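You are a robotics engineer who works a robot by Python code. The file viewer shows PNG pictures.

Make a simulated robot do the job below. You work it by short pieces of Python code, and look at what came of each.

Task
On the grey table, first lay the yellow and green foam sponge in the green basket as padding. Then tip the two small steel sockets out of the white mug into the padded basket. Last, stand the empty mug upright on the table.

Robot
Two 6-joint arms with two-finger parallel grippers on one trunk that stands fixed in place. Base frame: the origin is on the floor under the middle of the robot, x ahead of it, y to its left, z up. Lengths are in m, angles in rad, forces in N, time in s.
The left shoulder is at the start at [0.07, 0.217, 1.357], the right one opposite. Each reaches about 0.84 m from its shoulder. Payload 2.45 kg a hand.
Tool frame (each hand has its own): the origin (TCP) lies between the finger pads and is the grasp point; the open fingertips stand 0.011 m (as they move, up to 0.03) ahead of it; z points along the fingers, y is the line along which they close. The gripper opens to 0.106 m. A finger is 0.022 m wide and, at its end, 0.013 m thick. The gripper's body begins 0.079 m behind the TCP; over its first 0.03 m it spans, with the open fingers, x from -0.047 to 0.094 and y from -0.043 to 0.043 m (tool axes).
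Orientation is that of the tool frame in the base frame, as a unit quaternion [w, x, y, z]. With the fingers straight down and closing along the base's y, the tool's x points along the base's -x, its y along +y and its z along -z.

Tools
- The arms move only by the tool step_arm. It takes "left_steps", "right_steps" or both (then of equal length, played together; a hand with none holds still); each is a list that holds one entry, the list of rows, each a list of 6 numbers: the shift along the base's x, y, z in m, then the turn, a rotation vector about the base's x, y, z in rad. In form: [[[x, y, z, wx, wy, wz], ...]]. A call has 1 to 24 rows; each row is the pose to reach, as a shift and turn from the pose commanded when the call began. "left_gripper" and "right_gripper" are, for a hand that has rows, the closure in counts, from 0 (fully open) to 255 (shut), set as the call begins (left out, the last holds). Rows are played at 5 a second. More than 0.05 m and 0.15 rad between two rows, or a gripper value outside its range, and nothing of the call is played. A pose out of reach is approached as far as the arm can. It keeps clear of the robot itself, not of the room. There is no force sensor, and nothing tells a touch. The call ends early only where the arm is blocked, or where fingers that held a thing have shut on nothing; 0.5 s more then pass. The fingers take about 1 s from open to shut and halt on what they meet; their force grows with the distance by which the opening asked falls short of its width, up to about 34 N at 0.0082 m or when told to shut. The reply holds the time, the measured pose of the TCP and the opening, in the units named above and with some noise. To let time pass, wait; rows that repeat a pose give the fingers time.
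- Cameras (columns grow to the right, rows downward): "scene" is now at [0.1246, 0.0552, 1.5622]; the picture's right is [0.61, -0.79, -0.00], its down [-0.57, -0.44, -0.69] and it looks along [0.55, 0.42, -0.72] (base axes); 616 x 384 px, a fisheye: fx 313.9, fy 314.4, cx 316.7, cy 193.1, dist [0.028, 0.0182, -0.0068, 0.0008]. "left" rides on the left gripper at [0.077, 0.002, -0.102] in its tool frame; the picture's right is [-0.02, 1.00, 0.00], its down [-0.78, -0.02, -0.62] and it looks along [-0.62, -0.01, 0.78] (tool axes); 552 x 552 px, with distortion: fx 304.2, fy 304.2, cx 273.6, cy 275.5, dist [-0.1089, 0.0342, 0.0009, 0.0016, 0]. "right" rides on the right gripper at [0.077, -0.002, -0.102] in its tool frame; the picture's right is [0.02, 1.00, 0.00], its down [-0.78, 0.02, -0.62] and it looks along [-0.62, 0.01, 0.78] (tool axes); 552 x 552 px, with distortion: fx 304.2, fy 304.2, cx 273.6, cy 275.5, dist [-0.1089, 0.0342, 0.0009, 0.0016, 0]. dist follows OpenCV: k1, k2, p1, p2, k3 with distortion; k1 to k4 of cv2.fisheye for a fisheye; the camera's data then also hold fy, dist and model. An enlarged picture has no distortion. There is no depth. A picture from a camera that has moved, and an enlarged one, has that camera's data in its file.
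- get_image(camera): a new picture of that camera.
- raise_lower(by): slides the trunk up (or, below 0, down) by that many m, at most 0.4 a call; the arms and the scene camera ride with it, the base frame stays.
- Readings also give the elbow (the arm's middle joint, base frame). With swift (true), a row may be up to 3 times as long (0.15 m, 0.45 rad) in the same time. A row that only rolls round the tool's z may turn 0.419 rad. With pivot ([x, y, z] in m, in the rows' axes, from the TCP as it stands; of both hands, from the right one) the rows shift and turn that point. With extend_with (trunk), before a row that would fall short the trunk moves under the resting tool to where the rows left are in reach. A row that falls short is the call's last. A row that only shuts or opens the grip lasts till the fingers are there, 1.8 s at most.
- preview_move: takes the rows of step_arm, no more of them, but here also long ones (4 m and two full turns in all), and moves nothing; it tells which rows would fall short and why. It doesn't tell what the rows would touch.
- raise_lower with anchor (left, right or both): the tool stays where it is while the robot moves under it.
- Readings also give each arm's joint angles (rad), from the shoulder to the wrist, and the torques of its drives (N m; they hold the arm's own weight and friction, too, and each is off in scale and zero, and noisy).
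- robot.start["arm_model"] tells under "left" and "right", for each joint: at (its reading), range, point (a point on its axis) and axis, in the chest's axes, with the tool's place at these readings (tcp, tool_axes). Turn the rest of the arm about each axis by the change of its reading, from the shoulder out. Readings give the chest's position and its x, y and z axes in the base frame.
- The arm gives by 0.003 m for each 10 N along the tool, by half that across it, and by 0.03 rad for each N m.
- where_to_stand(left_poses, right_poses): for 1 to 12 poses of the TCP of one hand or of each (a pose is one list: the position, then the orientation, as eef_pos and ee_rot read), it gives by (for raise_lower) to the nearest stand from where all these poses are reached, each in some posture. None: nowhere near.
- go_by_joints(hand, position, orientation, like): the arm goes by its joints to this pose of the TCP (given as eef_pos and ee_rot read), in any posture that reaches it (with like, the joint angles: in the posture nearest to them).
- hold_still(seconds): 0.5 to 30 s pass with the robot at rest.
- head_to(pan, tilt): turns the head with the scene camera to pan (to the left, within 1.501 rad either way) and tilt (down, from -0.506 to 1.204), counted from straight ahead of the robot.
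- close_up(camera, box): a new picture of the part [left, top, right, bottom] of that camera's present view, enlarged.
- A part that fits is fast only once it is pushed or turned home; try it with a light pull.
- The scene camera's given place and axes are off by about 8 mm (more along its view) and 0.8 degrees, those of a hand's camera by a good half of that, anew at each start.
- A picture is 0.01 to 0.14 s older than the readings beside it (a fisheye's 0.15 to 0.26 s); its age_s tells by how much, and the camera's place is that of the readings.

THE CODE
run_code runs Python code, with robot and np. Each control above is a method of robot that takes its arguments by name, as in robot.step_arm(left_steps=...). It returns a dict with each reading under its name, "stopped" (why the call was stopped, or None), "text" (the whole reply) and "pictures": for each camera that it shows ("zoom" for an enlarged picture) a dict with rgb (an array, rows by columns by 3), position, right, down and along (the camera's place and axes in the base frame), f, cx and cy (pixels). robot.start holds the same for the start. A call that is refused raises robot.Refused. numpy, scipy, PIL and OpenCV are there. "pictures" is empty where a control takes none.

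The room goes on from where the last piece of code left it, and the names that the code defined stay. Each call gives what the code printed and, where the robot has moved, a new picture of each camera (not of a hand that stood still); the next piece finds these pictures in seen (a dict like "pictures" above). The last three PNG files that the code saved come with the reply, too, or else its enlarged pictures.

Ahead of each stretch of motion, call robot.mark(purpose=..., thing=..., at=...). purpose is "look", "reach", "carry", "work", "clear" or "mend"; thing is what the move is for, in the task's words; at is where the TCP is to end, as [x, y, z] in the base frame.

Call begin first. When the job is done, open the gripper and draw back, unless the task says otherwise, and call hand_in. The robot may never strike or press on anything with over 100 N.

Request:
begin()

```text
The code runs in /workdir/runs/start0.
t: 0.0
left_eef_pos: [0.391, 0.462, 1.3199]
left_ee_rot: [-0.001, 0.002, 1.0, -0.001]
left_width: 0.1058
left_joint angles: [0.244, 1.96, 0.0, 1.766, 1.998, -1.735, 0.183]
left_joint torques: [7.25, 12.65, 0.2, -3.46, -0.13, 0.0, 0.09]
left_elbow: [0.0705, 0.4886, 1.4738]
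right_eef_pos: [0.6415, -0.2147, 1.0261]
right_ee_rot: [-0.002, 0.0, 1.0, -0.001]
right_width: 0.1061
right_joint angles: [0.883, 0.0, 0.0, 0.949, 0.0, -1.829, 0.0]
right_joint torques: [22.16, 1.06, 2.66, 6.51, 0.21, 0.3, 0.2]
right_elbow: [0.3206, -0.2174, 1.1907]
trunk travel left (down, up): [-0.829, 0.111]
chest position: [0.0033, 0.0017, 1.3565]
chest axes: [[1.0, 0.0, -0.003], [0.0, 1.0, -0.0012], [0.003, 0.0012, 1.0]]
head pan, tilt: [0.653, 0.801]
at 0 s; pictures: scene, right, left
```

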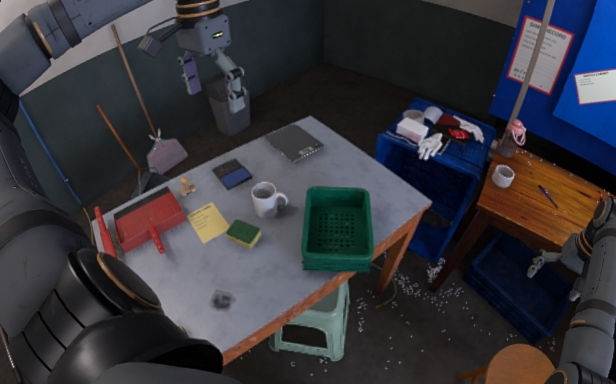

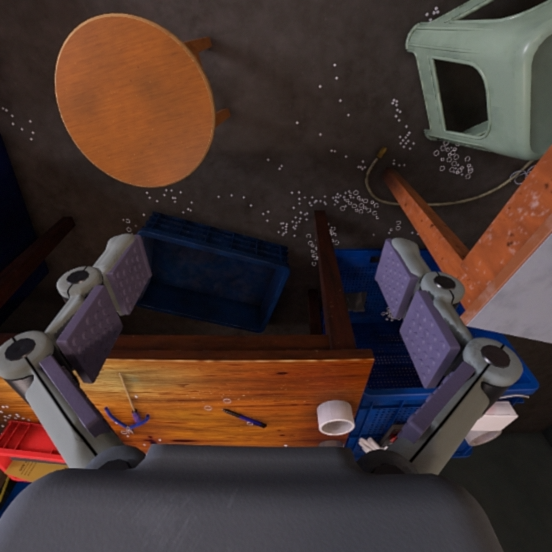

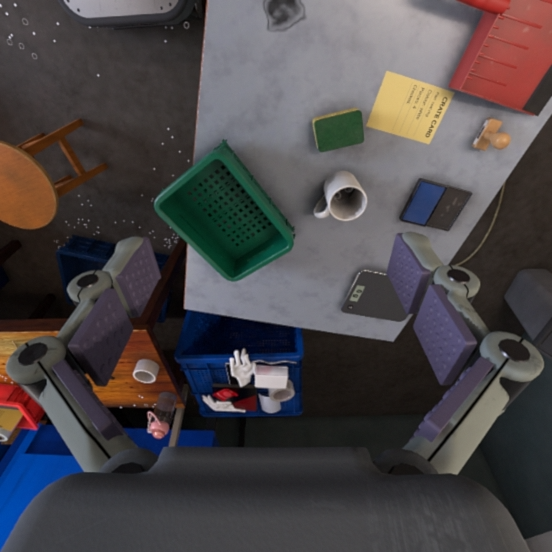

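```python
import json
s=robot.start
for k,v in s.items():
    if k not in('pictures','text'): print(k,v)
for c,p in s['pictures'].items():
    print(c,{k:(v if k!='rgb' else v.shape) for k,v in p.items()})
from PIL import Image
z1=robot.close_up(camera='scene',box=[200,150,390,290])
z2=robot.close_up(camera='left',box=[290,90,400,240])
z3=robot.close_up(camera='left',box=[140,125,310,295])
for z in (z1,z2,z3):
    print(z['text']); print({k:(v if k!='rgb' else v.shape) for k,v in z['pictures']['zoom'].items()})
```

```text
stopped None
t 0.0
left_eef_pos [0.391, 0.462, 1.3199]
left_ee_rot [-0.001, 0.002, 1.0, -0.001]
left_width 0.1058
left_joint angles [0.244, 1.96, 0.0, 1.766, 1.998, -1.735, 0.183]
left_joint torques [7.25, 12.65, 0.2, -3.46, -0.13, 0.0, 0.09]
left_elbow [0.0705, 0.4886, 1.4738]
right_eef_pos [0.6415, -0.2147, 1.0261]
right_ee_rot [-0.002, 0.0, 1.0, -0.001]
right_width 0.1061
right_joint angles [0.883, 0.0, 0.0, 0.949, 0.0, -1.829, 0.0]
right_joint torques [22.16, 1.06, 2.66, 6.51, 0.21, 0.3, 0.2]
right_elbow [0.3206, -0.2174, 1.1907]
trunk travel left (down, up) [-0.829, 0.111]
chest position [0.0033, 0.0017, 1.3565]
chest axes [[1.0, 0.0, -0.003], [0.0, 1.0, -0.0012], [0.003, 0.0012, 1.0]]
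head pan, tilt [0.653, 0.801]
arm_model {'left': {'at': [0.24417, 1.96088, 0.0, 1.76697, 1.9977, -1.73538, 0.18274], 'range': [[-1.15192, 2.96706], [-0.40143, 2.56563], [0.0, 0.0], [0.03491, 2.51327], [-2.86234, 2.86234], [-2.00713, 0.95993], [-3.00197, 3.00197]], 'point': [[0.0659, 0.146, 0.0008], [0.0659, 0.215, 0.0009], [0.0576, 0.2976, 0.0339], [0.0669, 0.4901, 0.1182], [0.1698, 0.4983, 0.1477], [0.3822, 0.4588, 0.1845], [0.3825, 0.4589, 0.1295]], 'axis': [[0.0, -1.0, -0.0012], [0.9696, -0.0003, 0.2446], [0.0, 0.0, 0.0], [0.2263, 0.3813, -0.8963], [-0.9692, 0.1804, -0.1679], [-0.1826, -0.9832, -0.0025], [-0.0044, -0.0017, 1.0]], 'slides': [False, False, False, False, False, False, False], 'tcp': [0.3832, 0.4592, -0.0325], 'tool_axes': [[-1.0, 0.0009, -0.0044], [0.0009, 1.0, 0.0017], [0.0044, 0.0017, -1.0]]}, 'right': {'at': [0.88226, 0.00052, 0.0, 0.94876, 0.00052, -1.82911, -0.00017], 'range': [[-1.15192, 2.96706], [-0.40143, 2.56563], [0.0, 0.0], [0.03491, 2.51327], [-2.86234, 2.86234], [-2.00713, 0.95993], [-3.00197, 3.00197]], 'point': [[0.0659, -0.1493, 0.0005], [0.0659, -0.2183, 0.0004], [0.135, -0.2183, -0.0561], [0.315, -0.2183, -0.1651], [0.4223, -0.2183, -0.1668], [0.634, -0.2184, -0.1098], [0.6343, -0.2183, -0.1648]], 'axis': [[0.0, -1.0, -0.0012], [-0.633, 0.0009, -0.7741], [0.0, 0.0, 0.0], [-0.0003, -1.0, -0.0009], [0.9656, -0.0006, 0.2602], [-0.0002, -1.0, -0.0014], [0.005, 0.0014, -1.0]], 'slides': [False, False, False, False, False, False, False], 'tcp': [0.6351, -0.2181, -0.3268], 'tool_axes': [[-1.0, 0.0, -0.005], [0.0, 1.0, 0.0014], [0.005, 0.0014, -1.0]]}}
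scene {'position': array([0.1246, 0.0552, 1.5622]), 'right': array([ 0.6071, -0.7946, -0.0009]), 'down': array([-0.5723, -0.4366, -0.6942]), 'along': array([ 0.5512,  0.4219, -0.7198]), 'f': 313.9, 'cx': 316.7, 'cy': 193.1, 'fy': 314.4, 'dist': array([ 0.028 ,  0.0182, -0.0068,  0.0008]), 'model': 'fisheye', 'age_s': 0.235, 'rgb': (384, 616, 3)}
right {'position': array([ 0.5635, -0.2165,  1.1289]), 'right': array([-0.0217,  0.9998, -0.0022]), 'down': array([0.7837, 0.0184, 0.6209]), 'along': array([ 0.6207,  0.0117, -0.784 ]), 'f': 304.2, 'cx': 273.6, 'cy': 275.5, 'fy': 304.2, 'dist': array([-0.1089,  0.0342,  0.0009,  0.0016,  0.    ]), 'model': 'radial', 'age_s': 0.09, 'rgb': (552, 552, 3)}
left {'position': array([0.3131, 0.4642, 1.4227]), 'right': array([ 2.150e-02,  9.997e-01, -5.000e-04]), 'down': array([ 0.7844, -0.0166,  0.6201]), 'along': array([ 0.6199, -0.0138, -0.7846]), 'f': 304.2, 'cx': 273.6, 'cy': 275.5, 'fy': 304.2, 'dist': array([-0.1089,  0.0342,  0.0009,  0.0016,  0.    ]), 'model': 'radial', 'age_s': 0.093, 'rgb': (552, 552, 3)}
3.04 times; it has an f, cx and cy of its own
{'position': array([0.1246, 0.0552, 1.5622]), 'right': array([ 0.6071, -0.7946, -0.0009]), 'down': array([-0.5723, -0.4366, -0.6942]), 'along': array([ 0.5512,  0.4219, -0.7198]), 'f': 954.9, 'cx': 382.1, 'cy': 218.1, 'age_s': 0.235, 'rgb': (616, 616, 3)}
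3.44 times; it has an f, cx and cy of its own
{'position': array([0.3131, 0.4642, 1.4227]), 'right': array([ 2.150e-02,  9.997e-01, -5.000e-04]), 'down': array([ 0.7844, -0.0166,  0.6201]), 'along': array([ 0.6199, -0.0138, -0.7846]), 'f': 1046.2, 'cx': 18.5, 'cy': 674.3, 'age_s': 0.093, 'rgb': (552, 552, 3)}
3.10 times; it has an f, cx and cy of its own
{'position': array([0.3131, 0.4642, 1.4227]), 'right': array([ 2.150e-02,  9.997e-01, -5.000e-04]), 'down': array([ 0.7844, -0.0166,  0.6201]), 'along': array([ 0.6199, -0.0138, -0.7846]), 'f': 943.4, 'cx': 435.9, 'cy': 490.2, 'age_s': 0.093, 'rgb': (552, 552, 3)}
at 0 s; pictures: 002_zoom.png, 003_zoom.png, 004_zoom.png
```

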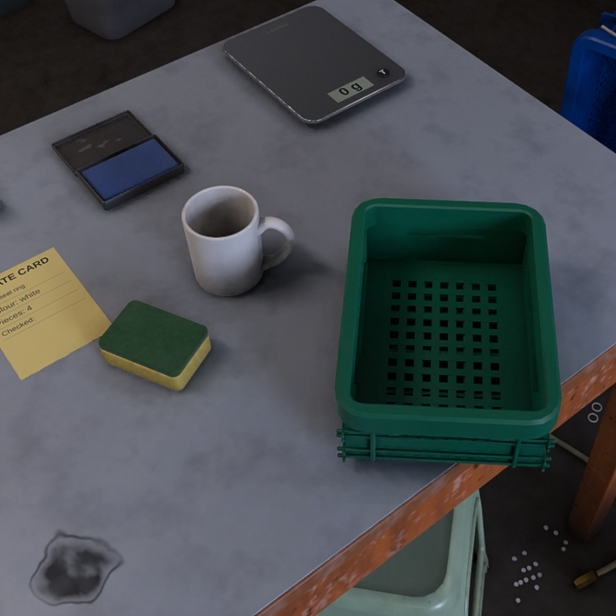

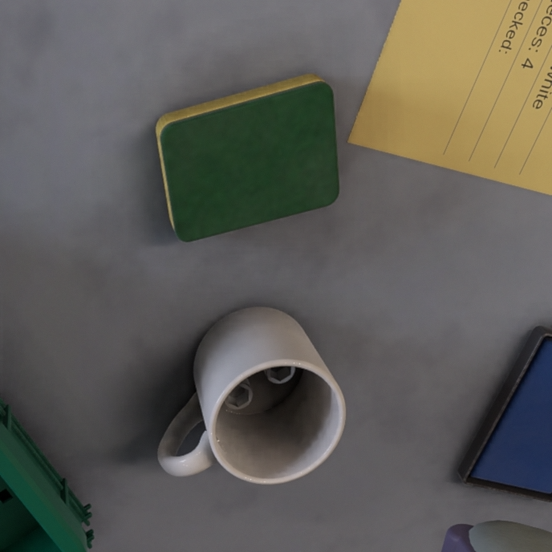

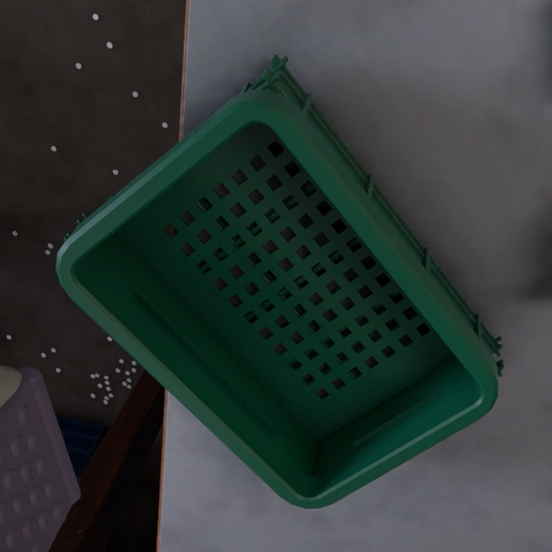

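```python
import cv2
from scipy.spatial.transform import Rotation as R
def ray(p,u,v):
    K=np.array([[p['f'],0,p['cx']],[0,p.get('fy',p['f']),p['cy']],[0,0,1.]])
    pt=np.array([[[u,v]]],float)
    if p.get('model')=='fisheye': x,y=cv2.fisheye.undistortPoints(pt,K,np.array(p['dist']))[0,0]
    elif p.get('model')=='radial': x,y=cv2.undistortPoints(pt,K,np.array(p['dist']))[0,0]
    else: x,y=(u-p['cx'])/p['f'],(v-p['cy'])/p['f']
    d=x*np.array(p['right'])+y*np.array(p['down'])+np.array(p['along'])
    return np.array(p['position']),d/np.linalg.norm(d)
def proj(p,X):
    X=np.atleast_2d(np.array(X,float))-p['position']
    c=np.stack([X@p['right'],X@p['down'],X@p['along']],1)
    K=np.array([[p['f'],0,p['cx']],[0,p.get('fy',p['f']),p['cy']],[0,0,1.]])
    if p.get('model')=='fisheye': return cv2.fisheye.projectPoints(c[None],np.zeros(3),np.zeros(3),K,np.array(p['dist']))[0][0]
    if p.get('model')=='radial': return cv2.projectPoints(c,np.zeros(3),np.zeros(3),K,np.array(p['dist']))[0][:,0]
    return c[:,:2]/c[:,2:]*p['f']+[p['cx'],p['cy']]
def tri(*obs):
    A=np.zeros((3,3));b=np.zeros(3);rs=[ray(*o) for o in obs]
    for o,d in rs:
        M=np.eye(3)-np.outer(d,d);A+=M;b+=M@o
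    X=np.linalg.solve(A,b)
    return X,[float(np.linalg.norm(np.cross(X-o,d))) for o,d in rs]
def onz(p,u,v,z):
    o,d=ray(p,u,v);return o+d*(z-o[2])/d[2]
np.set_printoptions(precision=4,suppress=True)
Z1,Z2,Z3=[z['pictures']['zoom'] for z in (z1,z2,z3)]
print('card corner',tri((Z1,113,327),(Z2,348,143)))
print('mug rim',tri((Z1,220,212),(Z2,279,422)))
A=robot.close_up(camera='scene',box=[208,165,308,265])['pictures']['zoom']
B=robot.close_up(camera='left',box=[298,152,388,242])['pictures']['zoom']
C=robot.close_up(camera='left',box=[300,50,470,220])['pictures']['zoom']
```

```text
card corner (array([0.4459, 0.6526, 0.7595]), [0.005145409188639752, 0.005145409188639905])
mug rim (array([0.5764, 0.6108, 0.852 ]), [0.0028823483533314894, 0.002882348353331602])
at 0 s; pictures: 005_zoom.png, 006_zoom.png, 007_zoom.png
```

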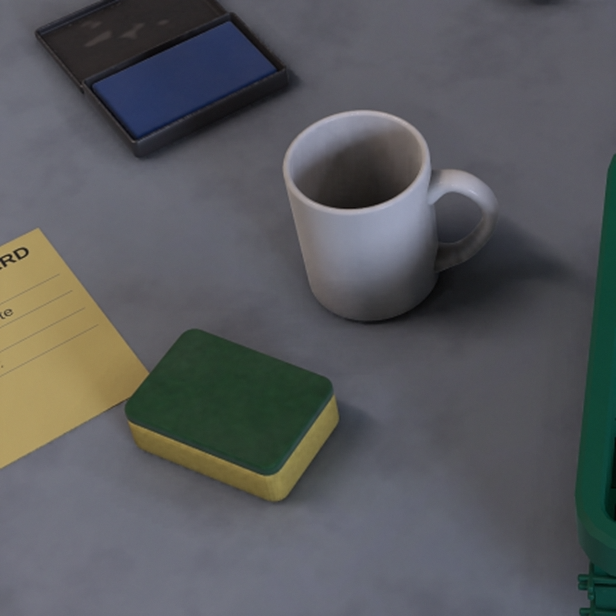

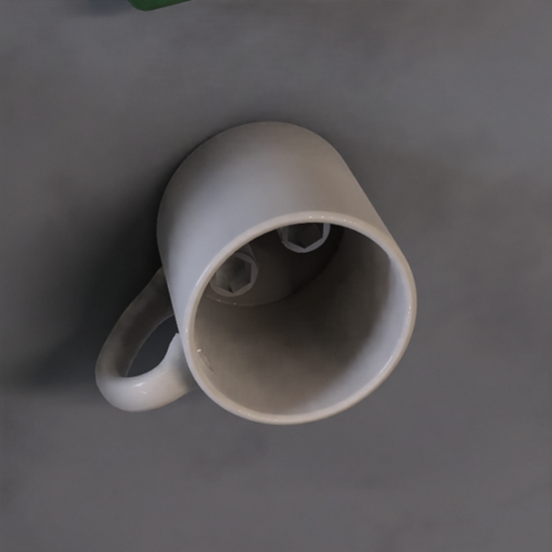

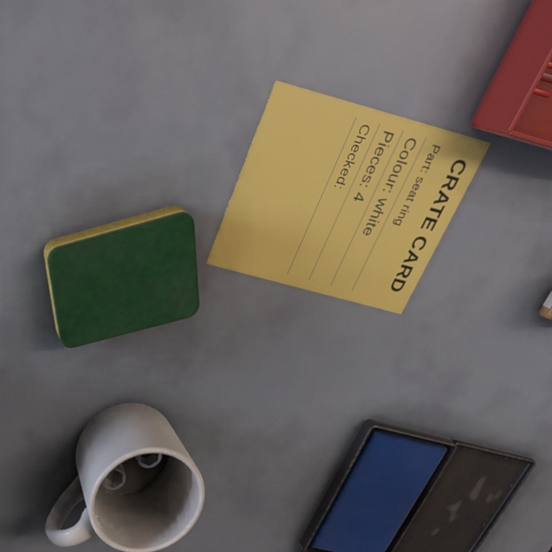

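```python
S0=s['pictures']['scene'];L0=s['pictures']['left'];R0=s['pictures']['right']
print('card c1',tri((A,39,228),(C,402,313)))
print('card c2',tri((Z1,22,379),(C,276,81)))
print('table corner',tri((S0,431,203),(L0,184,309),(R0,466,325)))
print('table corner',tri((S0,431,203),(L0,184,309)),tri((L0,184,309),(R0,466,325)))
print('table corner2',tri((S0,311,116),(L0,394,341)))
print('stain',tri((S0,222,300),(L0,283,13)))
print('mug rim',tri((A,357,162),(B,300,318)))
print('handle',tri((A,480,183),(B,118,392)))
# sponge top corners (virtual, sharp)
print('sponge')
for a,b in [((190,324),(332,78)),((339,381),(342,203)),((272,479),(176,245)),((119,414),(157,126))]:
    print(tri((A,*a),(Z2,*b)))
print('basket')
for a,b in [((333,420),(262,80)),((562,426),(48,268)),((542,204),(305,517)),((355,197),(508,397))]:
    print(tri((Z1,*a),(Z3,*b)))
for a,b in [((397,284),(424,329)),((491,287),(322,394))]:
    print(tri((Z1,*a),(Z3,*b)))
```

```text
card c1 (array([0.4824, 0.7969, 0.7553]), [0.003933840108370736, 0.00393384010837064])
card c2 (array([0.3463, 0.6789, 0.7545]), [0.004137874564586421, 0.004137874564586453])
table corner (array([0.9793, 0.1683, 0.7395]), [0.008507186807276055, 0.003564095774819957, 0.005428511970381279])
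table corner (array([0.965 , 0.1712, 0.7504]), [0.004761877615758259, 0.004761877615758295]) (array([0.9816, 0.1653, 0.7421]), [0.0013323666241428715, 0.0013323666241430692])
table corner2 (array([1.1311, 0.8588, 0.7585]), [0.0011568887559264462, 0.0011568887559264011])
stain (array([0.2538, 0.4834, 0.7552]), [0.0069244579819565675, 0.00692445798195667])
mug rim (array([0.5759, 0.6099, 0.8524]), [0.0030752543683985334, 0.003075254368398585])
handle (array([0.6069, 0.5502, 0.8467]), [0.0016251633299108296, 0.0016251633299108406])
sponge
(array([0.4188, 0.6002, 0.8607]), [0.01978889079264825, 0.019788890792648256])
(array([0.5466, 0.6805, 0.6124]), [0.02914597197889533, 0.02914597197889535])
(array([0.476 , 0.5631, 0.744 ]), [0.033107746269242955, 0.03310774626924301])
(array([0.3832, 0.5282, 0.9201]), [0.026258382611162593, 0.02625838261116248])
basket
(array([0.4595, 0.3611, 0.8448]), [0.00438146129477766, 0.004381461294777663])
(array([0.5769, 0.2018, 0.8397]), [0.0031193101637332524, 0.0031193101637335303])
(array([0.7872, 0.3507, 0.8524]), [0.000915416657503976, 0.0009154166575037651])
(array([0.6712, 0.5072, 0.8616]), [0.0023874657500390388, 0.0023874657500389715])
(array([0.6668, 0.4475, 0.7683]), [0.0027942925512359613, 0.002794292551235958])
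(array([0.7224, 0.363 , 0.7719]), [0.002740894014568341, 0.002740894014568239])
at 0 s; pictures: none, as the robot has not moved
```

```python
for a,b in [((190,324),(342,203)),((339,381),(176,245)),((272,479),(157,126)),((119,414),(332,78))]:
    print(tri((A,*a),(Z2,*b)), onz(Z2,*b,0.785), onz(A,*a,0.785))
# sponge height via scene vertical edge
t=onz(A,275,476,0.785)
for z in (0.75,0.755,0.76): print(z,proj(A,[t[0],t[1],z]))
print('rim')
def fitc(P):
    P=np.array(P)[:,:2];M=np.c_[2*P,np.ones(len(P))];q=np.linalg.lstsq(M,(P**2).sum(1),rcond=None)[0]
    return q[:2],np.sqrt(q[2]+q[:2]@q[:2]),np.linalg.norm(P-q[:2],axis=1)
print(fitc([onz(B,*q,0.852) for q in [(183,325),(313,211),(417,305),(290,424),(215,257),(385,380)]]))
print(fitc([onz(A,*q,0.852) for q in [(283,169),(360,111),(431,160),(350,213)]]))
for z in (0.83,0.84): print('handle',onz(B,110,402,z),onz(A,497,210,z))
for z in (0.75,0.755,0.76): print('base',onz(B,265,122,z),onz(A,368,321,z))
D=robot.close_up(camera='scene',box=[285,175,390,280])['pictures']['zoom']
E=robot.close_up(camera='left',box=[180,160,270,250])['pictures']['zoom']
```

```text
(array([0.4729, 0.6466, 0.7861]), [0.0037525931114738022, 0.003752593111473859]) [0.4768 0.6457 0.785 ] [0.4697 0.6484 0.785 ]
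(array([0.4934, 0.5529, 0.7884]), [0.0036982084596386983, 0.003698208459638846]) [0.498  0.5523 0.785 ] [0.4912 0.5558 0.785 ]
(array([0.4309, 0.5392, 0.7825]), [0.004511660698672569, 0.0045116606986724634]) [0.4347 0.5373 0.785 ] [0.4255 0.5388 0.785 ]
(array([0.4097, 0.6314, 0.7843]), [0.00423059021373274, 0.004230590213732773]) [0.4135 0.6296 0.785 ] [0.4055 0.6324 0.785 ]
0.75 [[285.4633 514.4205]]
0.755 [[284.0153 509.0643]]
0.76 [[282.5562 503.6674]]
rim
(array([0.5808, 0.6094]), np.float64(0.03944492664369609), array([0.0398, 0.0392, 0.0395, 0.039 , 0.0394, 0.0397]))
(array([0.5736, 0.6107]), np.float64(0.039474817825166084), array([0.0401, 0.0389, 0.0401, 0.0388]))
handle [0.6212 0.5497 0.83  ] [0.6066 0.5407 0.83  ]
handle [0.616  0.5482 0.84  ] [0.6    0.5341 0.84  ]
base [0.5476 0.6118 0.75  ] [0.5488 0.5955 0.75  ]
base [0.5459 0.6107 0.755 ] [0.5462 0.5922 0.755 ]
base [0.5441 0.6096 0.76  ] [0.5435 0.5889 0.76  ]
at 0 s; pictures: 008_zoom.png, 009_zoom.png
```

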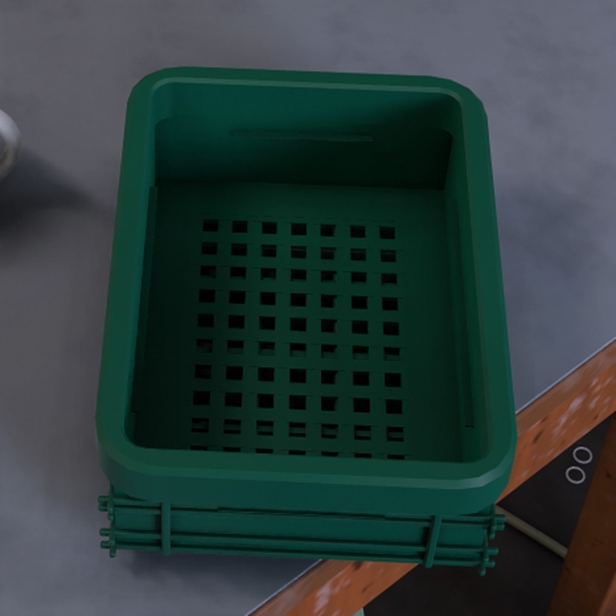

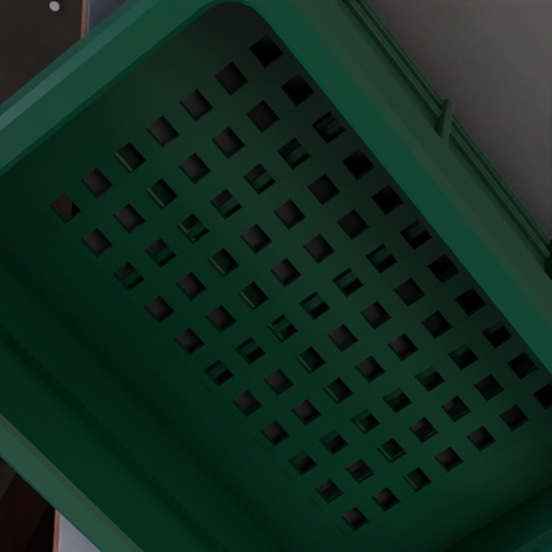

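```python
G=robot.close_up(camera='scene',box=[125,0,275,130])['pictures']['zoom']
G2=robot.close_up(camera='scene',box=[470,190,616,384])['pictures']['zoom']
AM=s['arm_model']['left']
at=np.array(AM['at']);PT=np.array(AM['point']);AX=np.array(AM['axis']);RG=np.array(AM['range'])
T0=np.array(AM['tool_axes']).T;tcp0=np.array(AM['tcp'])
CH=np.array(s['chest axes']).T;CP=np.array(s['chest position'])
def fk(q,dz=0,full=False):
    Rm=np.eye(3);t=np.zeros(3);pts=[]
    for i in range(7):
        pts.append(Rm@PT[i]+t)
        if i==2: continue
        Ri=cv2.Rodrigues(AX[i]/np.linalg.norm(AX[i])*(q[i]-at[i]))[0]
        t=t+Rm@(PT[i]-Ri@PT[i]);Rm=Rm@Ri
    c=CP+[0,0,dz]
    p=CH@(Rm@tcp0+t)+c;O=CH@Rm@T0
    if full: return p,O,[CH@x+c for x in pts]
    return p,O
print(fk(s['left_joint angles'],full=True))
from scipy.optimize import least_squares
IDX=[0,1,3,4,5,6]
def ik(p,O,q0,dz=0):
    def f(x):
        q=np.zeros(7);q[IDX]=x;pp,OO=fk(q,dz)
        return np.r_[pp-p,0.3*cv2.Rodrigues(OO@O.T)[0].ravel()]
    x0=np.clip(np.array(q0)[IDX],RG[IDX,0]+1e-4,RG[IDX,1]-1e-4)
    r=least_squares(f,x0,bounds=(RG[IDX,0],RG[IDX,1]),max_nfev=40,xtol=1e-5,ftol=1e-6)
    q=np.zeros(7);q[IDX]=r.x
    return q,np.linalg.norm(r.fun)
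# overlay of tool-frame box on the gripper picture
p0=np.array(s['left_eef_pos']);O0=R.from_quat(np.roll(s['left_ee_rot'],-1)).as_matrix()
im=G['rgb'].copy()
for x in (-0.047,0.094):
  for y in (-0.043,0.043):
    for z in (-0.079,-0.109):
        u=proj(G,p0+O0@[x,y,z])[0];cv2.circle(im,tuple(int(a) for a in u),3,(255,0,0),-1)
for X in ([0,0,0],[0.077,0,-0.102],[0,0,-0.165]):
    u=proj(G,p0+O0@X)[0];cv2.circle(im,tuple(int(a) for a in u),4,(0,255,0),-1)
Image.fromarray(np.clip(im*1.6,0,255).astype('uint8')).save('g.png')
Image.fromarray(np.clip(G2['rgb']*1.6,0,255).astype('uint8')).save('g2.png')
print('table edge',onz(L0,207,0,.755),onz(L0,184,309,.755))
print('dustpan',onz(L0,449,87,.78),onz(L0,460,2,.78),onz(S0,162,251,.78),'stamp',onz(L0,490,138,.78),'pad',onz(L0,400,218,.76),onz(L0,418,178,.76))
print('stool',onz(R0,135,100,.45),'wood table',onz(R0,372,358,.75),onz(R0,100,358,.75))
```

```text
(array([0.3866, 0.4609, 1.3222]), array([[-1.    ,  0.    ,  0.0019],
       [ 0.    ,  1.    , -0.0009],
       [-0.0019, -0.0009, -1.    ]]), [array([0.0692, 0.1477, 1.3569]), array([0.0692, 0.2167, 1.3569]), array([0.061 , 0.2994, 1.3898]), array([0.0706, 0.492 , 1.4737]), array([0.1736, 0.5004, 1.5029]), array([0.3861, 0.4611, 1.5392]), array([0.3863, 0.4611, 1.4842])])
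table edge [0.2381 0.3509 0.755 ] [0.9671 0.1715 0.755 ]
dustpan [0.3735 0.7933 0.78  ] [0.2496 0.7727 0.78  ] [0.2242 0.7489 0.78  ] stamp [0.4652 0.9101 0.78  ] pad [0.6628 0.767  0.76  ] [0.5608 0.7866 0.76  ]
stool [ 0.652  -0.4986  0.45  ] wood table [ 1.076 -0.003  0.75 ] [ 1.0973 -0.5783  0.75  ]
at 0 s; pictures: g.png, g2.png
```

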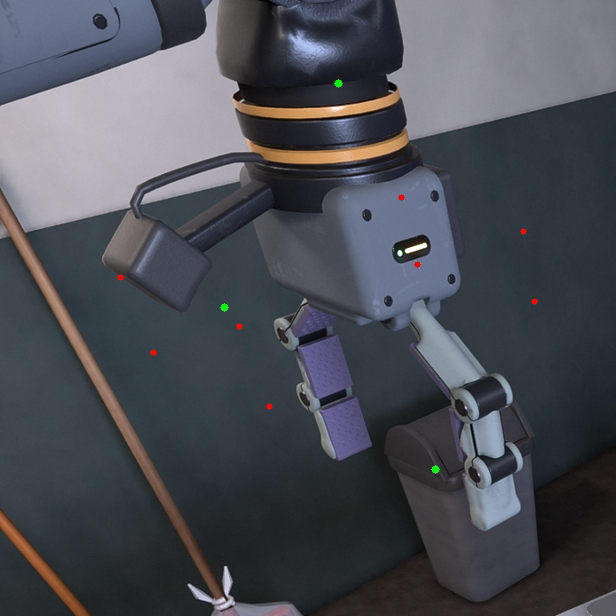

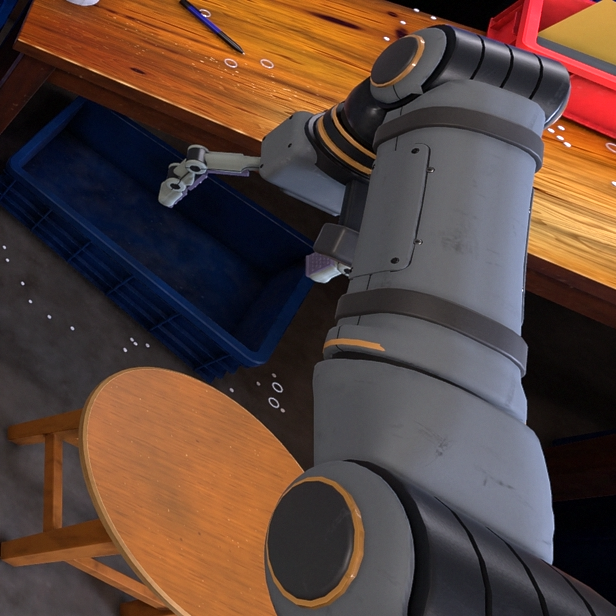

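```python
bu=np.array([np.cos(np.radians(35.2)),np.sin(np.radians(35.2)),0]);bv=np.array([-bu[1],bu[0],0]);bc=np.array([0.624,0.355,0])
def bl(X): X=np.array(X)-bc; return np.array([X@bu,X@bv,X[...,2]]).T
print('scene inner',[bl(onz(D,*q,.85)) for q in [(153,80),(468,88),(485,462),(123,447)]])
print('scene outer',[bl(onz(D,*q,.85)) for q in [(130,65),(485,75),(520,480),(93,470)]])
print('scene floor',[bl(onz(D,*q,.768)) for q in [(160,183),(443,190)]])
print('left inner',[bl(onz(Z3,*q,.85)) for q in [(260,113),(67,269),(305,503),(487,396)]])
print('left outer',[bl(onz(Z3,*q,.85)) for q in [(262,86),(48,268),(305,517),(503,398)]])
print('left floor',bl(onz(Z3,316,440,.768)),tri((Z3,316,440),(D,443,190)))
print('holes',[bl(onz(E,*q,.768)) for q in [(65,207),(265,51),(356,518)]],tri((E,356,518),(D,387,232)))
def Rz(a): return R.from_euler('z',a,degrees=True).as_matrix()
def toolR(a,p):
    z=np.array([np.cos(np.radians(p)),0,-np.sin(np.radians(p))]);x=np.array([np.sin(np.radians(p)),0,np.cos(np.radians(p))])
    return Rz(a)@np.c_[x,np.cross(z,x),z]
def box(x0,x1,y0,y1,z0,z1,d=0.008):
    g=[np.linspace(a,b,max(2,int((b-a)/d)+1)) for a,b in((x0,x1),(y0,y1),(z0,z1))]
    return np.stack(np.meshgrid(*g),-1).reshape(-1,3)
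GP=np.r_[box(-.047,.047,-.043,.043,-.26,-.079,.012),box(.047,.118,-.022,.022,-.15,-.083),box(-.013,.013,.04,.075,-.079,-.01),box(-.013,.013,-.075,-.04,-.079,-.01),box(-.011,.011,.04,.056,-.01,.022),box(-.011,.011,-.056,-.04,-.01,.022)]
HA=-64
def mugpts():
    P=[]
    for z in np.linspace(0,.097,12):
        for t in np.linspace(0,2*np.pi,24,endpoint=False):
            r=.036+.0035*z/.097;P.append([r*np.cos(t),r*np.sin(t),z])
    for t in np.linspace(-np.pi/2,np.pi/2,10):
        for y in(-.007,.007): P.append(Rz(HA)@[.04+.037*np.cos(t),y,.055+.036*np.sin(t)])
    return np.array(P)
MP=mugpts()
def dbasket(P):
    L=bl(P);u,v,z=abs(L[:,0]),abs(L[:,1]),L[:,2]
    din=np.minimum(.112-u,.08-v);dout=np.hypot(np.maximum(u-.13,0),np.maximum(v-.1,0))
    h=np.maximum(np.maximum(din,0),dout)
    return np.hypot(h,np.maximum(z-.852,0)).min()
def mugR(dm,Dw,th):
    # dm: pour side on the mug as it stands, Dw: pour azimuth in the world
    return Rz(Dw)@R.from_euler('y',th,degrees=True).as_matrix()@Rz(-dm)
mb=np.array([.578,.610,.755])
q0=np.array(s['left_joint angles'])
rng=np.random.default_rng(0)
def allik(p,O,dz,n=25):
    out=[]
    for i in range(n):
        q,e=ik(p,O,rng.uniform(RG[:,0],RG[:,1]),dz)
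        if e<1e-3 and not any(abs(q-o).max()<.05 for o in out): out.append(q)
    return out
for dz in(-.1,-.2,-.3):
  for a,p in((-12,22),(-30,22),(100,35)):
    print(dz,a,p,[(q.round(2),fk(q,dz,True)[2][3].round(2)) for q in allik(mb+[0,0,.045],toolR(a,p),dz,12)])
```

```text
scene inner [array([0.1237, 0.0878, 0.85  ]), array([ 0.124 , -0.0893,  0.85  ]), array([-0.121 , -0.0794,  0.85  ]), array([-0.1191,  0.0897,  0.85  ])]
scene outer [array([0.1352, 0.1015, 0.85  ]), array([ 0.1347, -0.0997,  0.85  ]), array([-0.1301, -0.0948,  0.85  ]), array([-0.1321,  0.1029,  0.85  ])]
scene floor [array([0.1187, 0.0845, 0.768 ]), array([ 0.1195, -0.0835,  0.768 ])]
left inner [array([-0.116 ,  0.0841,  0.85  ]), array([-0.1182, -0.0851,  0.85  ]), array([ 0.1223, -0.0906,  0.85  ]), array([0.1253, 0.08  , 0.85  ])]
left outer [array([-0.1264,  0.0954,  0.85  ]), array([-0.126 , -0.0945,  0.85  ]), array([ 0.1331, -0.1001,  0.85  ]), array([0.1335, 0.0883, 0.85  ])]
left floor [ 0.1208 -0.0888  0.768 ] (array([0.7676, 0.3536, 0.7737]), [0.0019260959857199129, 0.0019260959857196347])
holes [array([-0.0831, -0.0514,  0.768 ]), array([-0.0816,  0.0498,  0.768 ]), array([ 0.0886, -0.0535,  0.768 ])] (array([0.723 , 0.3634, 0.7707]), [0.0021935878044629983, 0.0021935878044631063])
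-0.1 -12 22 []
-0.1 -30 22 []
-0.1 100 35 []
-0.2 -12 22 [(array([ 0.3 ,  0.89,  0.  ,  0.71, -0.97,  0.83, -1.59]), array([0.15, 0.45, 0.99])), (array([ 0.3 ,  0.89,  0.  ,  0.71,  2.17, -0.82,  1.55]), array([0.15, 0.45, 0.99]))]
-0.2 -30 22 []
-0.2 100 35 []
-0.3 -12 22 [(array([ 0.07,  1.14,  0.  ,  1.07,  2.28, -0.69,  1.84]), array([0.11, 0.49, 0.94])), (array([ 0.07,  1.14,  0.  ,  1.07, -0.86,  0.69, -1.3 ]), array([0.11, 0.49, 0.94])), (array([-1.1 ,  2.  ,  0.  ,  1.07,  1.17,  0.8 , -2.27]), array([0.19, 0.49, 1.09])), (array([-1.1 ,  2.  ,  0.  ,  1.07, -1.97, -0.8 ,  0.87]), array([0.19, 0.49, 1.09]))]
-0.3 -30 22 [(array([ 0.83,  0.93,  0.  ,  0.3 ,  1.79, -1.37,  1.47]), array([0.22, 0.46, 0.96]))]
-0.3 100 35 [(array([ 0.9 ,  0.41,  0.  ,  0.77, -0.7 , -1.55, -1.75]), array([0.3 , 0.33, 0.91]))]
at 0 s; pictures: none, as the robot has not moved
```

```python
HA=-60;MP=mugpts()
def dbasket(P):
    L=bl(P);u,v,z=abs(L[:,0]-.002),abs(L[:,1]),L[:,2]
    din=np.minimum(.119-u,.084-v);dout=np.hypot(np.maximum(u-.132,0),np.maximum(v-.1,0))
    h=np.maximum(np.maximum(din,0),dout)
    return np.hypot(h,np.maximum(z-.852,0)).min()
def pourpose(a,p,hg,dm,Dw,th,lip):
    M=mugR(dm,Dw,th);lipm=Rz(dm)@[.039,0,.097]
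    base=np.array(lip)-M@lipm
    return base+M@[0,0,hg],M@toolR(a,p),base,M
dz=-.22;a=-14;p=22;hg=.042
qg,e=ik(mb+[0,0,hg],toolR(a,p),[.3,.89,0,.71,2.17,-.82,1.55],dz);print(qg,e)
for phi in (0,-25,-46,-70):
  for Dw in (-145,-120,-90,-55):
    dm=a+phi;q=qg.copy();res=[];bad=0
    lip=np.r_[bc[:2],0]-Rz(Dw)@[.02,0,0]
    lip0=mb+Rz(dm)@[.039,0,.097]
    for t in np.linspace(0,1,7):
        l=lip0+(lip-lip0)*t;l[2]=.97-.07*t
        P,O,_,_=pourpose(a,p,hg,dm,dm+(Dw-dm)*t,60*t,l);q,e=ik(P,O,q,dz);bad=max(bad,e)
    for th,lz in((85,.86),(105,.83),(120,.82),(135,.82)):
        P,O,base,M=pourpose(a,p,hg,dm,Dw,th,lip+[0,0,lz]);q,e=ik(P,O,q,dz)
        res.append((th,round(e,3),round(dbasket(P+GP@O.T),3),round(dbasket(base+MP@M.T),3)))
        if th==120:q120=q.round(2)
    print(phi,Dw,round(bad,3),q120,np.array(res)[:,1:].tolist())
```

```text
[ 0.3032  0.9144  0.      0.7285  2.158  -0.8636  1.5813] 9.112811845624933e-09
0 -145 0.075 [ 0.46  0.21  0.    1.6  -0.28 -1.29  0.56] [[0.0, 0.033, 0.005], [0.0, 0.028, 0.01], [0.0, 0.008, 0.024], [0.0, 0.0, 0.024]]
0 -120 0.042 [ 0.59  0.08  0.    1.42 -0.67 -1.46  0.9 ] [[0.0, 0.018, 0.0], [0.0, 0.008, 0.0], [0.0, 0.008, 0.001], [0.0, 0.0, 0.004]]
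0 -90 0.0 [ 0.82  0.03  0.    1.03 -0.9  -1.73  1.34] [[0.0, 0.018, 0.0], [0.0, 0.006, 0.0], [0.0, 0.0, 0.0], [0.0, 0.0, 0.0]]
0 -55 0.005 [ 1.28  0.06  0.    0.19 -0.78 -1.91  2.01] [[0.021, 0.02, 0.0], [0.001, 0.014, 0.0], [0.013, 0.0, 0.0], [0.041, 0.0, 0.01]]
-25 -145 0.034 [ 0.3   0.51  0.    1.68  0.34 -0.98  0.65] [[0.0, 0.021, 0.005], [0.0, 0.012, 0.01], [0.0, 0.002, 0.027], [0.0, 0.0, 0.035]]
-25 -120 0.0 [ 0.34  0.29  0.    1.7  -0.23 -1.19  1.03] [[0.0, 0.006, 0.01], [0.0, 0.0, 0.016], [0.0, 0.0, 0.019], [0.0, 0.0, 0.021]]
-25 -90 0.0 [ 0.49  0.07  0.    1.52 -0.78 -1.44  1.39] [[0.0, 0.0, 0.0], [0.0, 0.0, 0.0], [0.0, 0.0, 0.0], [0.0, 0.0, 0.0]]
-25 -55 0.0 [ 0.78 -0.01  0.    1.04 -1.04 -1.81  1.87] [[0.0, 0.001, 0.0], [0.0, 0.0, 0.0], [0.0, 0.0, 0.0], [0.0, 0.0, 0.0]]
-46 -145 0.005 [ 0.21  0.68  0.    1.58  0.98 -0.62  0.42] [[0.0, 0.014, 0.005], [0.0, 0.0, 0.01], [0.0, 0.0, 0.027], [0.0, 0.0, 0.034]]
-46 -120 0.0 [ 0.15  0.51  0.    1.76  0.07 -0.77  1.21] [[0.0, 0.0, 0.01], [0.0, 0.0, 0.016], [0.0, 0.0, 0.032], [0.0, 0.0, 0.039]]
-46 -90 0.0 [ 0.25  0.17  0.    1.73 -0.66 -1.11  1.56] [[0.0, 0.0, 0.0], [0.0, 0.0, 0.001], [0.0, 0.0, 0.004], [0.0, 0.0, 0.009]]
-46 -55 0.006 [ 0.52 -0.05  0.    1.36 -1.2  -1.52  1.96] [[0.0, 0.0, 0.0], [0.0, 0.0, 0.0], [0.0, 0.0, 0.0], [0.0, 0.0, 0.0]]
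-70 -145 0.0 [ 0.25  0.67  0.    1.28  2.05 -0.64 -0.47] [[0.0, 0.0, 0.005], [0.0, 0.0, 0.01], [0.0, 0.0, 0.027], [0.0, 0.0, 0.036]]
-70 -120 0.0 [ 0.04  0.63  0.    1.62  0.56 -0.17  1.03] [[0.0, 0.0, 0.01], [0.0, 0.0, 0.016], [0.0, 0.0, 0.027], [0.0, 0.0, 0.034]]
-70 -90 0.0 [ 0.06  0.31  0.    1.75 -0.78 -0.64  2.01] [[0.0, 0.0, 0.003], [0.0, 0.0, 0.003], [0.0, 0.0, 0.013], [0.0, 0.0, 0.026]]
-70 -55 0.09 [ 0.17  0.01  0.    1.58  1.74  0.96 -0.85] [[0.076, 0.0, 0.0], [0.064, 0.0, 0.0], [0.056, 0.0, 0.0], [0.049, 0.0, 0.001]]
at 0 s; pictures: none, as the robot has not moved
```

```python
def quat(O): return np.roll(R.from_matrix(O).as_quat(),1).tolist()
sp=np.array([.454,.592,.92]);Os=toolR(282.7,90)
for dz in(-.2,-.22):
    print(dz,[(q.round(2),fk(q,dz,True)[2][3].round(2)) for q in allik(sp,Os,dz,12)])
dz=-.22
qs,e=ik(sp,Os,[.7,.9,0,1.3,.8,-1.8,.9],dz);print(qs,e)
for t in np.linspace(0,1,9):
    P,O,pts=fk(q0+(qs-q0)*t,dz,True);print(round(t,2),P,O[:,2],pts[3])
for nm,P,O in(('grasp',[.454,.592,.787],Os),('overb',[.624,.355,.91],toolR(215.2,90)),('place',[.624,.355,.80],toolR(215.2,90))):
    q,e=ik(np.array(P),O,qs,dz);print(nm,q,e,fk(q,dz,True)[2][3])
```

```text
-0.2 [(array([ 0.51,  1.07,  0.  ,  1.25,  0.95, -1.91,  1.49]), array([0.16, 0.48, 1.05]))]
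-0.22 [(array([-0.56,  2.07,  0.  ,  1.25,  2.21, -1.19,  1.49]), array([0.17, 0.48, 1.24])), (array([ 0.56,  1.07,  0.  ,  1.25,  0.93, -1.96,  1.49]), array([0.17, 0.48, 1.03]))]
[ 0.559   1.0727  0.      1.2508  0.9336 -1.9561  1.4895] 1.2478903784170537e-12
0.0 [0.3866 0.4609 1.1022] [ 0.0019 -0.0009 -1.    ] [0.0706 0.492  1.2537]
0.12 [0.3983 0.493  1.0942] [ 0.0551  0.0107 -0.9984] [0.0747 0.5028 1.2237]
0.25 [0.4082 0.5228 1.0813] [ 0.0928  0.0207 -0.9955] [0.0815 0.5101 1.1934]
0.38 [0.4167 0.5489 1.0634] [ 0.1144  0.0281 -0.9931] [0.0909 0.5138 1.1631]
0.5 [0.4243 0.5704 1.0408] [ 0.1201  0.0316 -0.9923] [0.1028 0.5139 1.1336]
0.62 [0.4316 0.5861 1.0141] [ 0.1105  0.0304 -0.9934] [0.1169 0.5102 1.1053]
0.75 [0.4388 0.5953 0.9843] [ 0.0864  0.0243 -0.996 ] [0.1329 0.503  1.0786]
0.88 [0.4462 0.5973 0.9525] [ 0.0491  0.0137 -0.9987] [0.1507 0.4923 1.0541]
1.0 [0.454 0.592 0.92 ] [ 0.  0. -1.] [0.1697 0.4781 1.0321]
grasp [ 0.3706  0.959   0.      1.1427  0.8749 -1.678   1.4436] 3.776563630485453e-09 [0.1587 0.4603 0.9883]
overb [ 1.0268  0.2805  0.      0.9703  0.1601 -2.0071  0.4412] 0.005316246119774599 [0.3292 0.2991 1.0142]
place [ 0.8753  0.2683  0.      0.899   0.1749 -1.7886  0.4446] 2.496225855028503e-06 [0.3084 0.2956 0.9758]
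at 0 s; pictures: none, as the robot has not moved
```

```python
dz=-.20;a=-14;p=20;hg=.042
qg,e=ik(mb+[0,0,hg],toolR(a,p),qg,dz);print('grasp',qg,e)
ql,e=ik(mb+[-.01,-.02,hg+.11],toolR(a,p+8),qg,dz);print('lift',ql,e)
lip=bc+.03*bu
q=np.array([.46,.21,0,1.6,-.28,-1.29,.56]);QQ={}
for th,lz in((130,.84),(120,.825),(105,.83),(90,.85),(75,.89),(60,.93)):
    P,O,base,M=pourpose(a,p,hg,a,-144.8,th,lip+[0,0,lz]);q,e=ik(P,O,q,dz);QQ[th]=q
    print(th,P,q.round(2),round(e,4),fk(q,dz,True)[2][3],round(dbasket(P+GP@O.T),3),round(dbasket(base+MP@M.T),3))
Tg=toolR(a,p)
for t in np.linspace(0,1,11):
    P,O,pts=fk(ql+(QQ[75]-ql)*t,dz,True);M=O@Tg.T;base=P-M@[0,0,hg]
    print(round(t,2),P,'tilt',round(np.degrees(np.arccos(M[2,2]))),'az',round(np.degrees(np.arctan2(M[1,2],M[0,2]))),'side',round(np.degrees(np.arctan2(-M[2,1],-M[2,0]))),round(dbasket(base+MP@M.T),3),round(dbasket(P+GP@O.T),3),pts[3])
```

```text
grasp [ 0.3922  0.8576  0.      0.5685  2.1841 -0.9213  1.4409] 4.071264485052609e-06
lift [-0.055   1.269   0.      1.2088  2.2621 -0.6496  1.9896] 4.542128503557048e-14
130 [0.6625 0.3821 0.9052] [ 0.39  0.19  0.    1.64 -0.4  -1.15  0.62] 0.0 [0.2068 0.2725 0.8974] 0.01 0.024
120 [0.6715 0.3885 0.8863] [ 0.49  0.22  0.    1.52 -0.25 -1.27  0.57] 0.0 [0.2318 0.2824 0.9147] 0.021 0.024
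105 [0.6837 0.3971 0.8819] [ 0.7   0.26  0.    1.28 -0.08 -1.45  0.49] 0.0 [0.2769 0.2938 0.956 ] 0.029 0.006
90 [0.6935 0.404  0.889 ] [ 0.98  0.28  0.    0.89  0.02 -1.56  0.41] 0.0 [0.3232 0.2987 1.022 ] 0.027 0.001
75 [0.7002 0.4087 0.9134] [ 1.42  0.29  0.    0.19  0.01 -1.51  0.33] 0.0158 [0.3558 0.301  1.1438] 0.043 0.016
60 [0.7034 0.411  0.9363] [ 1.46  0.32  0.    0.19  0.09 -1.7   0.31] 0.062 [0.3536 0.3091 1.1551] 0.063 0.033
0.0 [0.568 0.59  0.907] tilt 8 az -14 side -14 0.068 0.084 [0.0939 0.5008 1.067 ]
0.1 [0.5734 0.6099 0.8951] tilt 16 az -67 side -64 0.068 0.091 [0.1094 0.4908 1.0443]
0.2 [0.5818 0.6197 0.8762] tilt 27 az -78 side -70 0.065 0.095 [0.1318 0.4781 1.0259]
0.3 [0.594  0.6181 0.8541] tilt 38 az -83 side -68 0.059 0.096 [0.1598 0.4629 1.0134]
0.4 [0.6098 0.6045 0.8333] tilt 47 az -88 side -64 0.045 0.087 [0.1918 0.4454 1.0082]
0.5 [0.628  0.58   0.8179] tilt 55 az -94 side -58 0.016 0.06 [0.226  0.4256 1.0112]
0.6 [0.6467 0.5471 0.8117] tilt 62 az -101 side -51 0.0 0.027 [0.2601 0.4038 1.0228]
0.7 [0.6636 0.5094 0.8172] tilt 68 az -111 side -43 0.0 0.001 [0.292  0.3802 1.0427]
0.8 [0.6768 0.4709 0.8358] tilt 72 az -122 side -35 0.0 0.0 [0.3198 0.3551 1.0704]
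0.9 [0.6851 0.4353 0.8681] tilt 75 az -133 side -25 0.0 0.0 [0.3415 0.3286 1.1046]
1.0 [0.6879 0.4051 0.914 ] tilt 77 az -145 side -15 0.019 0.045 [0.3558 0.301  1.1438]
at 0 s; pictures: none, as the robot has not moved
```

```python
dz=-.21
qs,e=ik(np.array([.454,.592,.90]),Os,qs,dz)
robot.mark(purpose='reach',thing='yellow and green foam sponge',at=[.454,.592,.787])
r=robot.raise_lower(by=dz);print(r['text'])
L1=robot.get_image(camera='left')['pictures']['left']
L1a=robot.close_up(camera='left',box=[300,110,470,290])['pictures']['zoom']
L1b=robot.close_up(camera='left',box=[100,150,330,360])['pictures']['zoom']
r=robot.go_by_joints(hand='left',position=[.454,.592,.90],orientation=quat(Os),like=qs.tolist());print(r['text'])
```

```text
t: 3.1
left_eef_pos: [0.3915, 0.4632, 1.111]
left_ee_rot: [-0.001, 0.002, 1.0, -0.001]
left_width: 0.1058
left_joint angles: [0.241, 1.967, 0.0, 1.763, 2.004, -1.733, 0.178]
left_joint torques: [7.42, 12.32, 0.18, -3.19, -0.21, 0.01, 0.13]
left_elbow: [0.0725, 0.4906, 1.2634]
right_eef_pos: [0.6404, -0.2162, 0.817]
right_ee_rot: [-0.002, 0.0, 1.0, -0.001]
right_width: 0.1061
right_joint angles: [0.887, 0.0, 0.0, 0.944, -0.002, -1.829, 0.0]
right_joint torques: [21.37, 0.24, 2.96, 6.56, 0.17, 0.27, 0.21]
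right_elbow: [0.3183, -0.2155, 0.9823]
trunk travel left (down, up): [-0.619, 0.321]
chest position: [0.0036, 0.0013, 1.1451]
chest axes: [[1.0, 0.0, -0.0029], [0.0, 1.0, -0.0011], [0.0029, 0.0011, 1.0]]
head pan, tilt: [0.653, 0.801]
t: 6.1
left_eef_pos: [0.4537, 0.5916, 0.9001]
left_ee_rot: [0.003, 0.78, -0.626, 0.002]
left_width: 0.1058
left_joint angles: [0.461, 1.094, 0.0, 1.271, 0.993, -1.876, 1.511]
left_joint torques: [10.68, 14.48, 0.33, 4.1, -0.08, -0.06, 0.05]
left_elbow: [0.1605, 0.4836, 1.0367]
right_eef_pos: [0.6412, -0.2153, 0.8155]
right_ee_rot: [-0.002, 0.0, 1.0, -0.001]
right_width: 0.1061
right_joint angles: [0.883, 0.0, 0.0, 0.946, 0.0, -1.829, 0.0]
right_joint torques: [21.29, 0.74, 2.94, 6.38, 0.21, 0.25, 0.15]
right_elbow: [0.3204, -0.2178, 0.9779]
trunk travel left (down, up): [-0.619, 0.321]
chest position: [0.004, 0.0016, 1.1454]
chest axes: [[1.0, 0.0, -0.0032], [0.0, 1.0, -0.0014], [0.0032, 0.0014, 1.0]]
head pan, tilt: [0.653, 0.801]
at 6 s; pictures: scene, right, left, 014_zoom.png, 015_zoom.png
```

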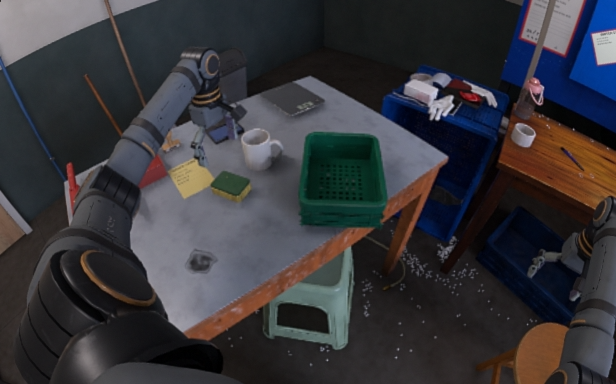

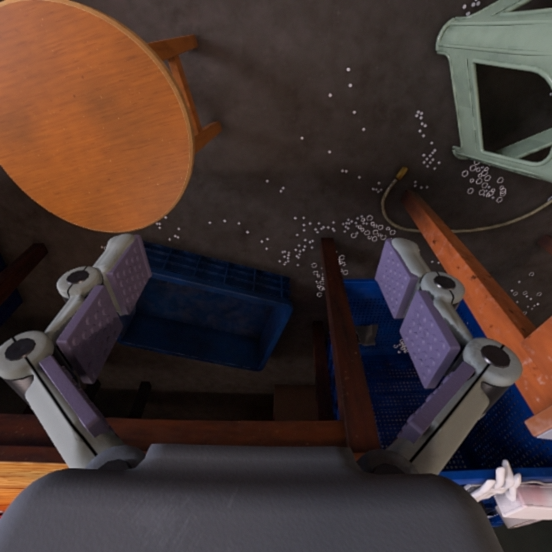

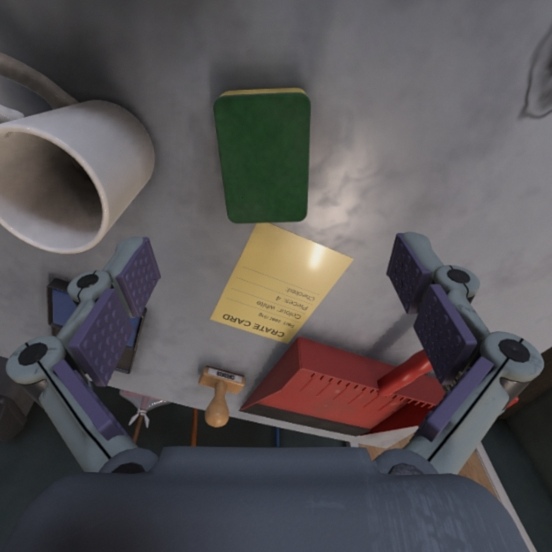

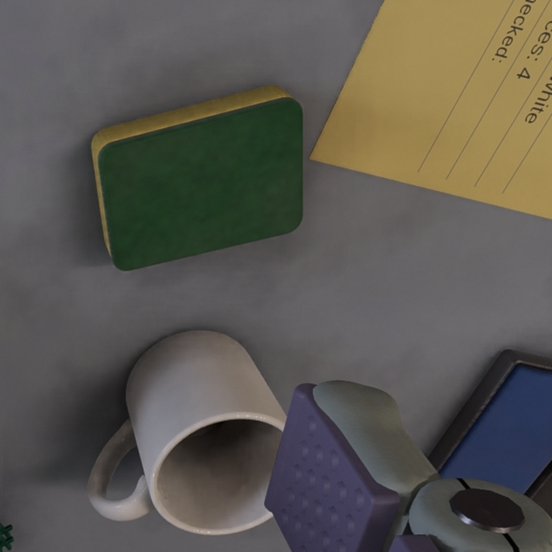

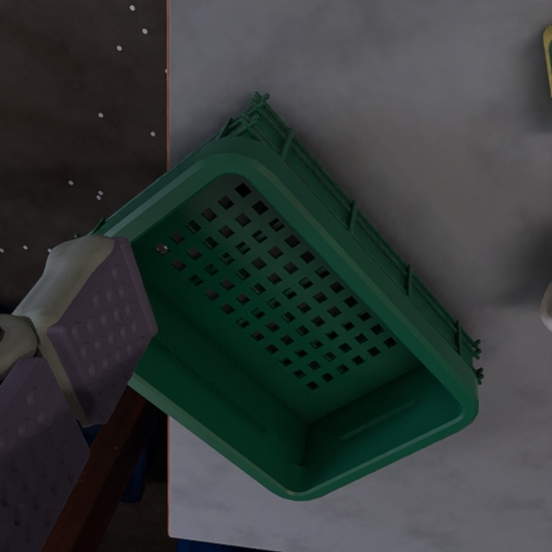

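```python
L2=seen['left'];S2=seen['scene']
L2a=robot.close_up(camera='left',box=[150,70,400,350])['pictures']['zoom']
L2b=robot.close_up(camera='left',box=[0,40,200,260])['pictures']['zoom']
print('card',tri((L2,257,222),(L1a,310,159),(Z2,348,143)),tri((L2,353,259),(C,276,81)),tri((L2,288,343),(C,402,313)))
for a_,b_,c_ in [((213,96),(114,275),(176,245)),((312,92),(95,145),(157,126)),((307,222),(303,93),(332,78)),((228,224),(303,230),(342,203))]:
    print(tri((L2,*a_),(L1a,*b_),(Z2,*c_)),onz(L2,*a_,.785))
print('hole',tri((L1b,312,386),(E,356,518)),tri((L1b,243,189),(E,265,51)))
```

```text
card (array([0.4544, 0.654 , 0.7458]), [0.0005159497943059019, 0.0012660410153882834, 0.0009791334508176613]) (array([0.3499, 0.6789, 0.7452]), [0.0011671746486368213, 0.0011671746486367424]) (array([0.4364, 0.7218, 0.8571]), [0.028995316325625065, 0.02899531632562492])
(array([0.4995, 0.5509, 0.7823]), [0.0017124917211782968, 0.0005058221753323634, 0.00195417200309971]) [0.4994 0.5488 0.785 ]
(array([0.4366, 0.5365, 0.7766]), [0.0013781015749928366, 0.00045596321845348223, 0.001821341273797754]) [0.4378 0.5344 0.785 ]
(array([0.4152, 0.6308, 0.776 ]), [0.0006330063474702003, 0.0008669473628482417, 0.0011290271611796117]) [0.4169 0.6257 0.785 ]
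(array([0.4804, 0.6475, 0.7732]), [0.0010396637795738305, 0.001540710335159386, 0.0016481362996662952]) [0.4791 0.6399 0.785 ]
hole (array([0.724 , 0.3618, 0.7725]), [0.0013538715537788819, 0.0013538715537790313]) (array([0.5015, 0.3588, 0.8437]), [0.003906987316966919, 0.003906987316967127])
at 6 s; pictures: 018_zoom.png, 019_zoom.png
```

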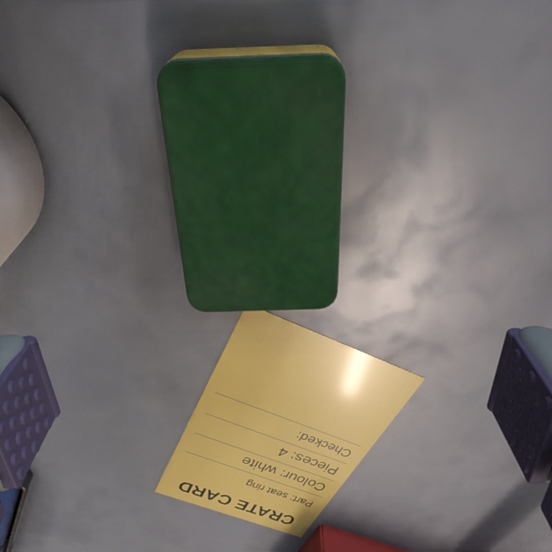

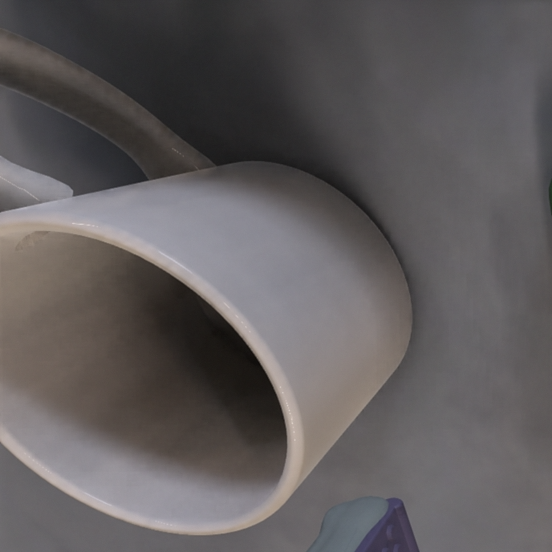

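```python
S2a=robot.close_up(camera='scene',box=[160,105,290,225])['pictures']['zoom']
S2b=robot.close_up(camera='scene',box=[285,120,400,235])['pictures']['zoom']
S2c=robot.close_up(camera='scene',box=[250,50,460,200])['pictures']['zoom']
```

```text
at 6 s; pictures: 020_zoom.png, 021_zoom.png, 022_zoom.png
```

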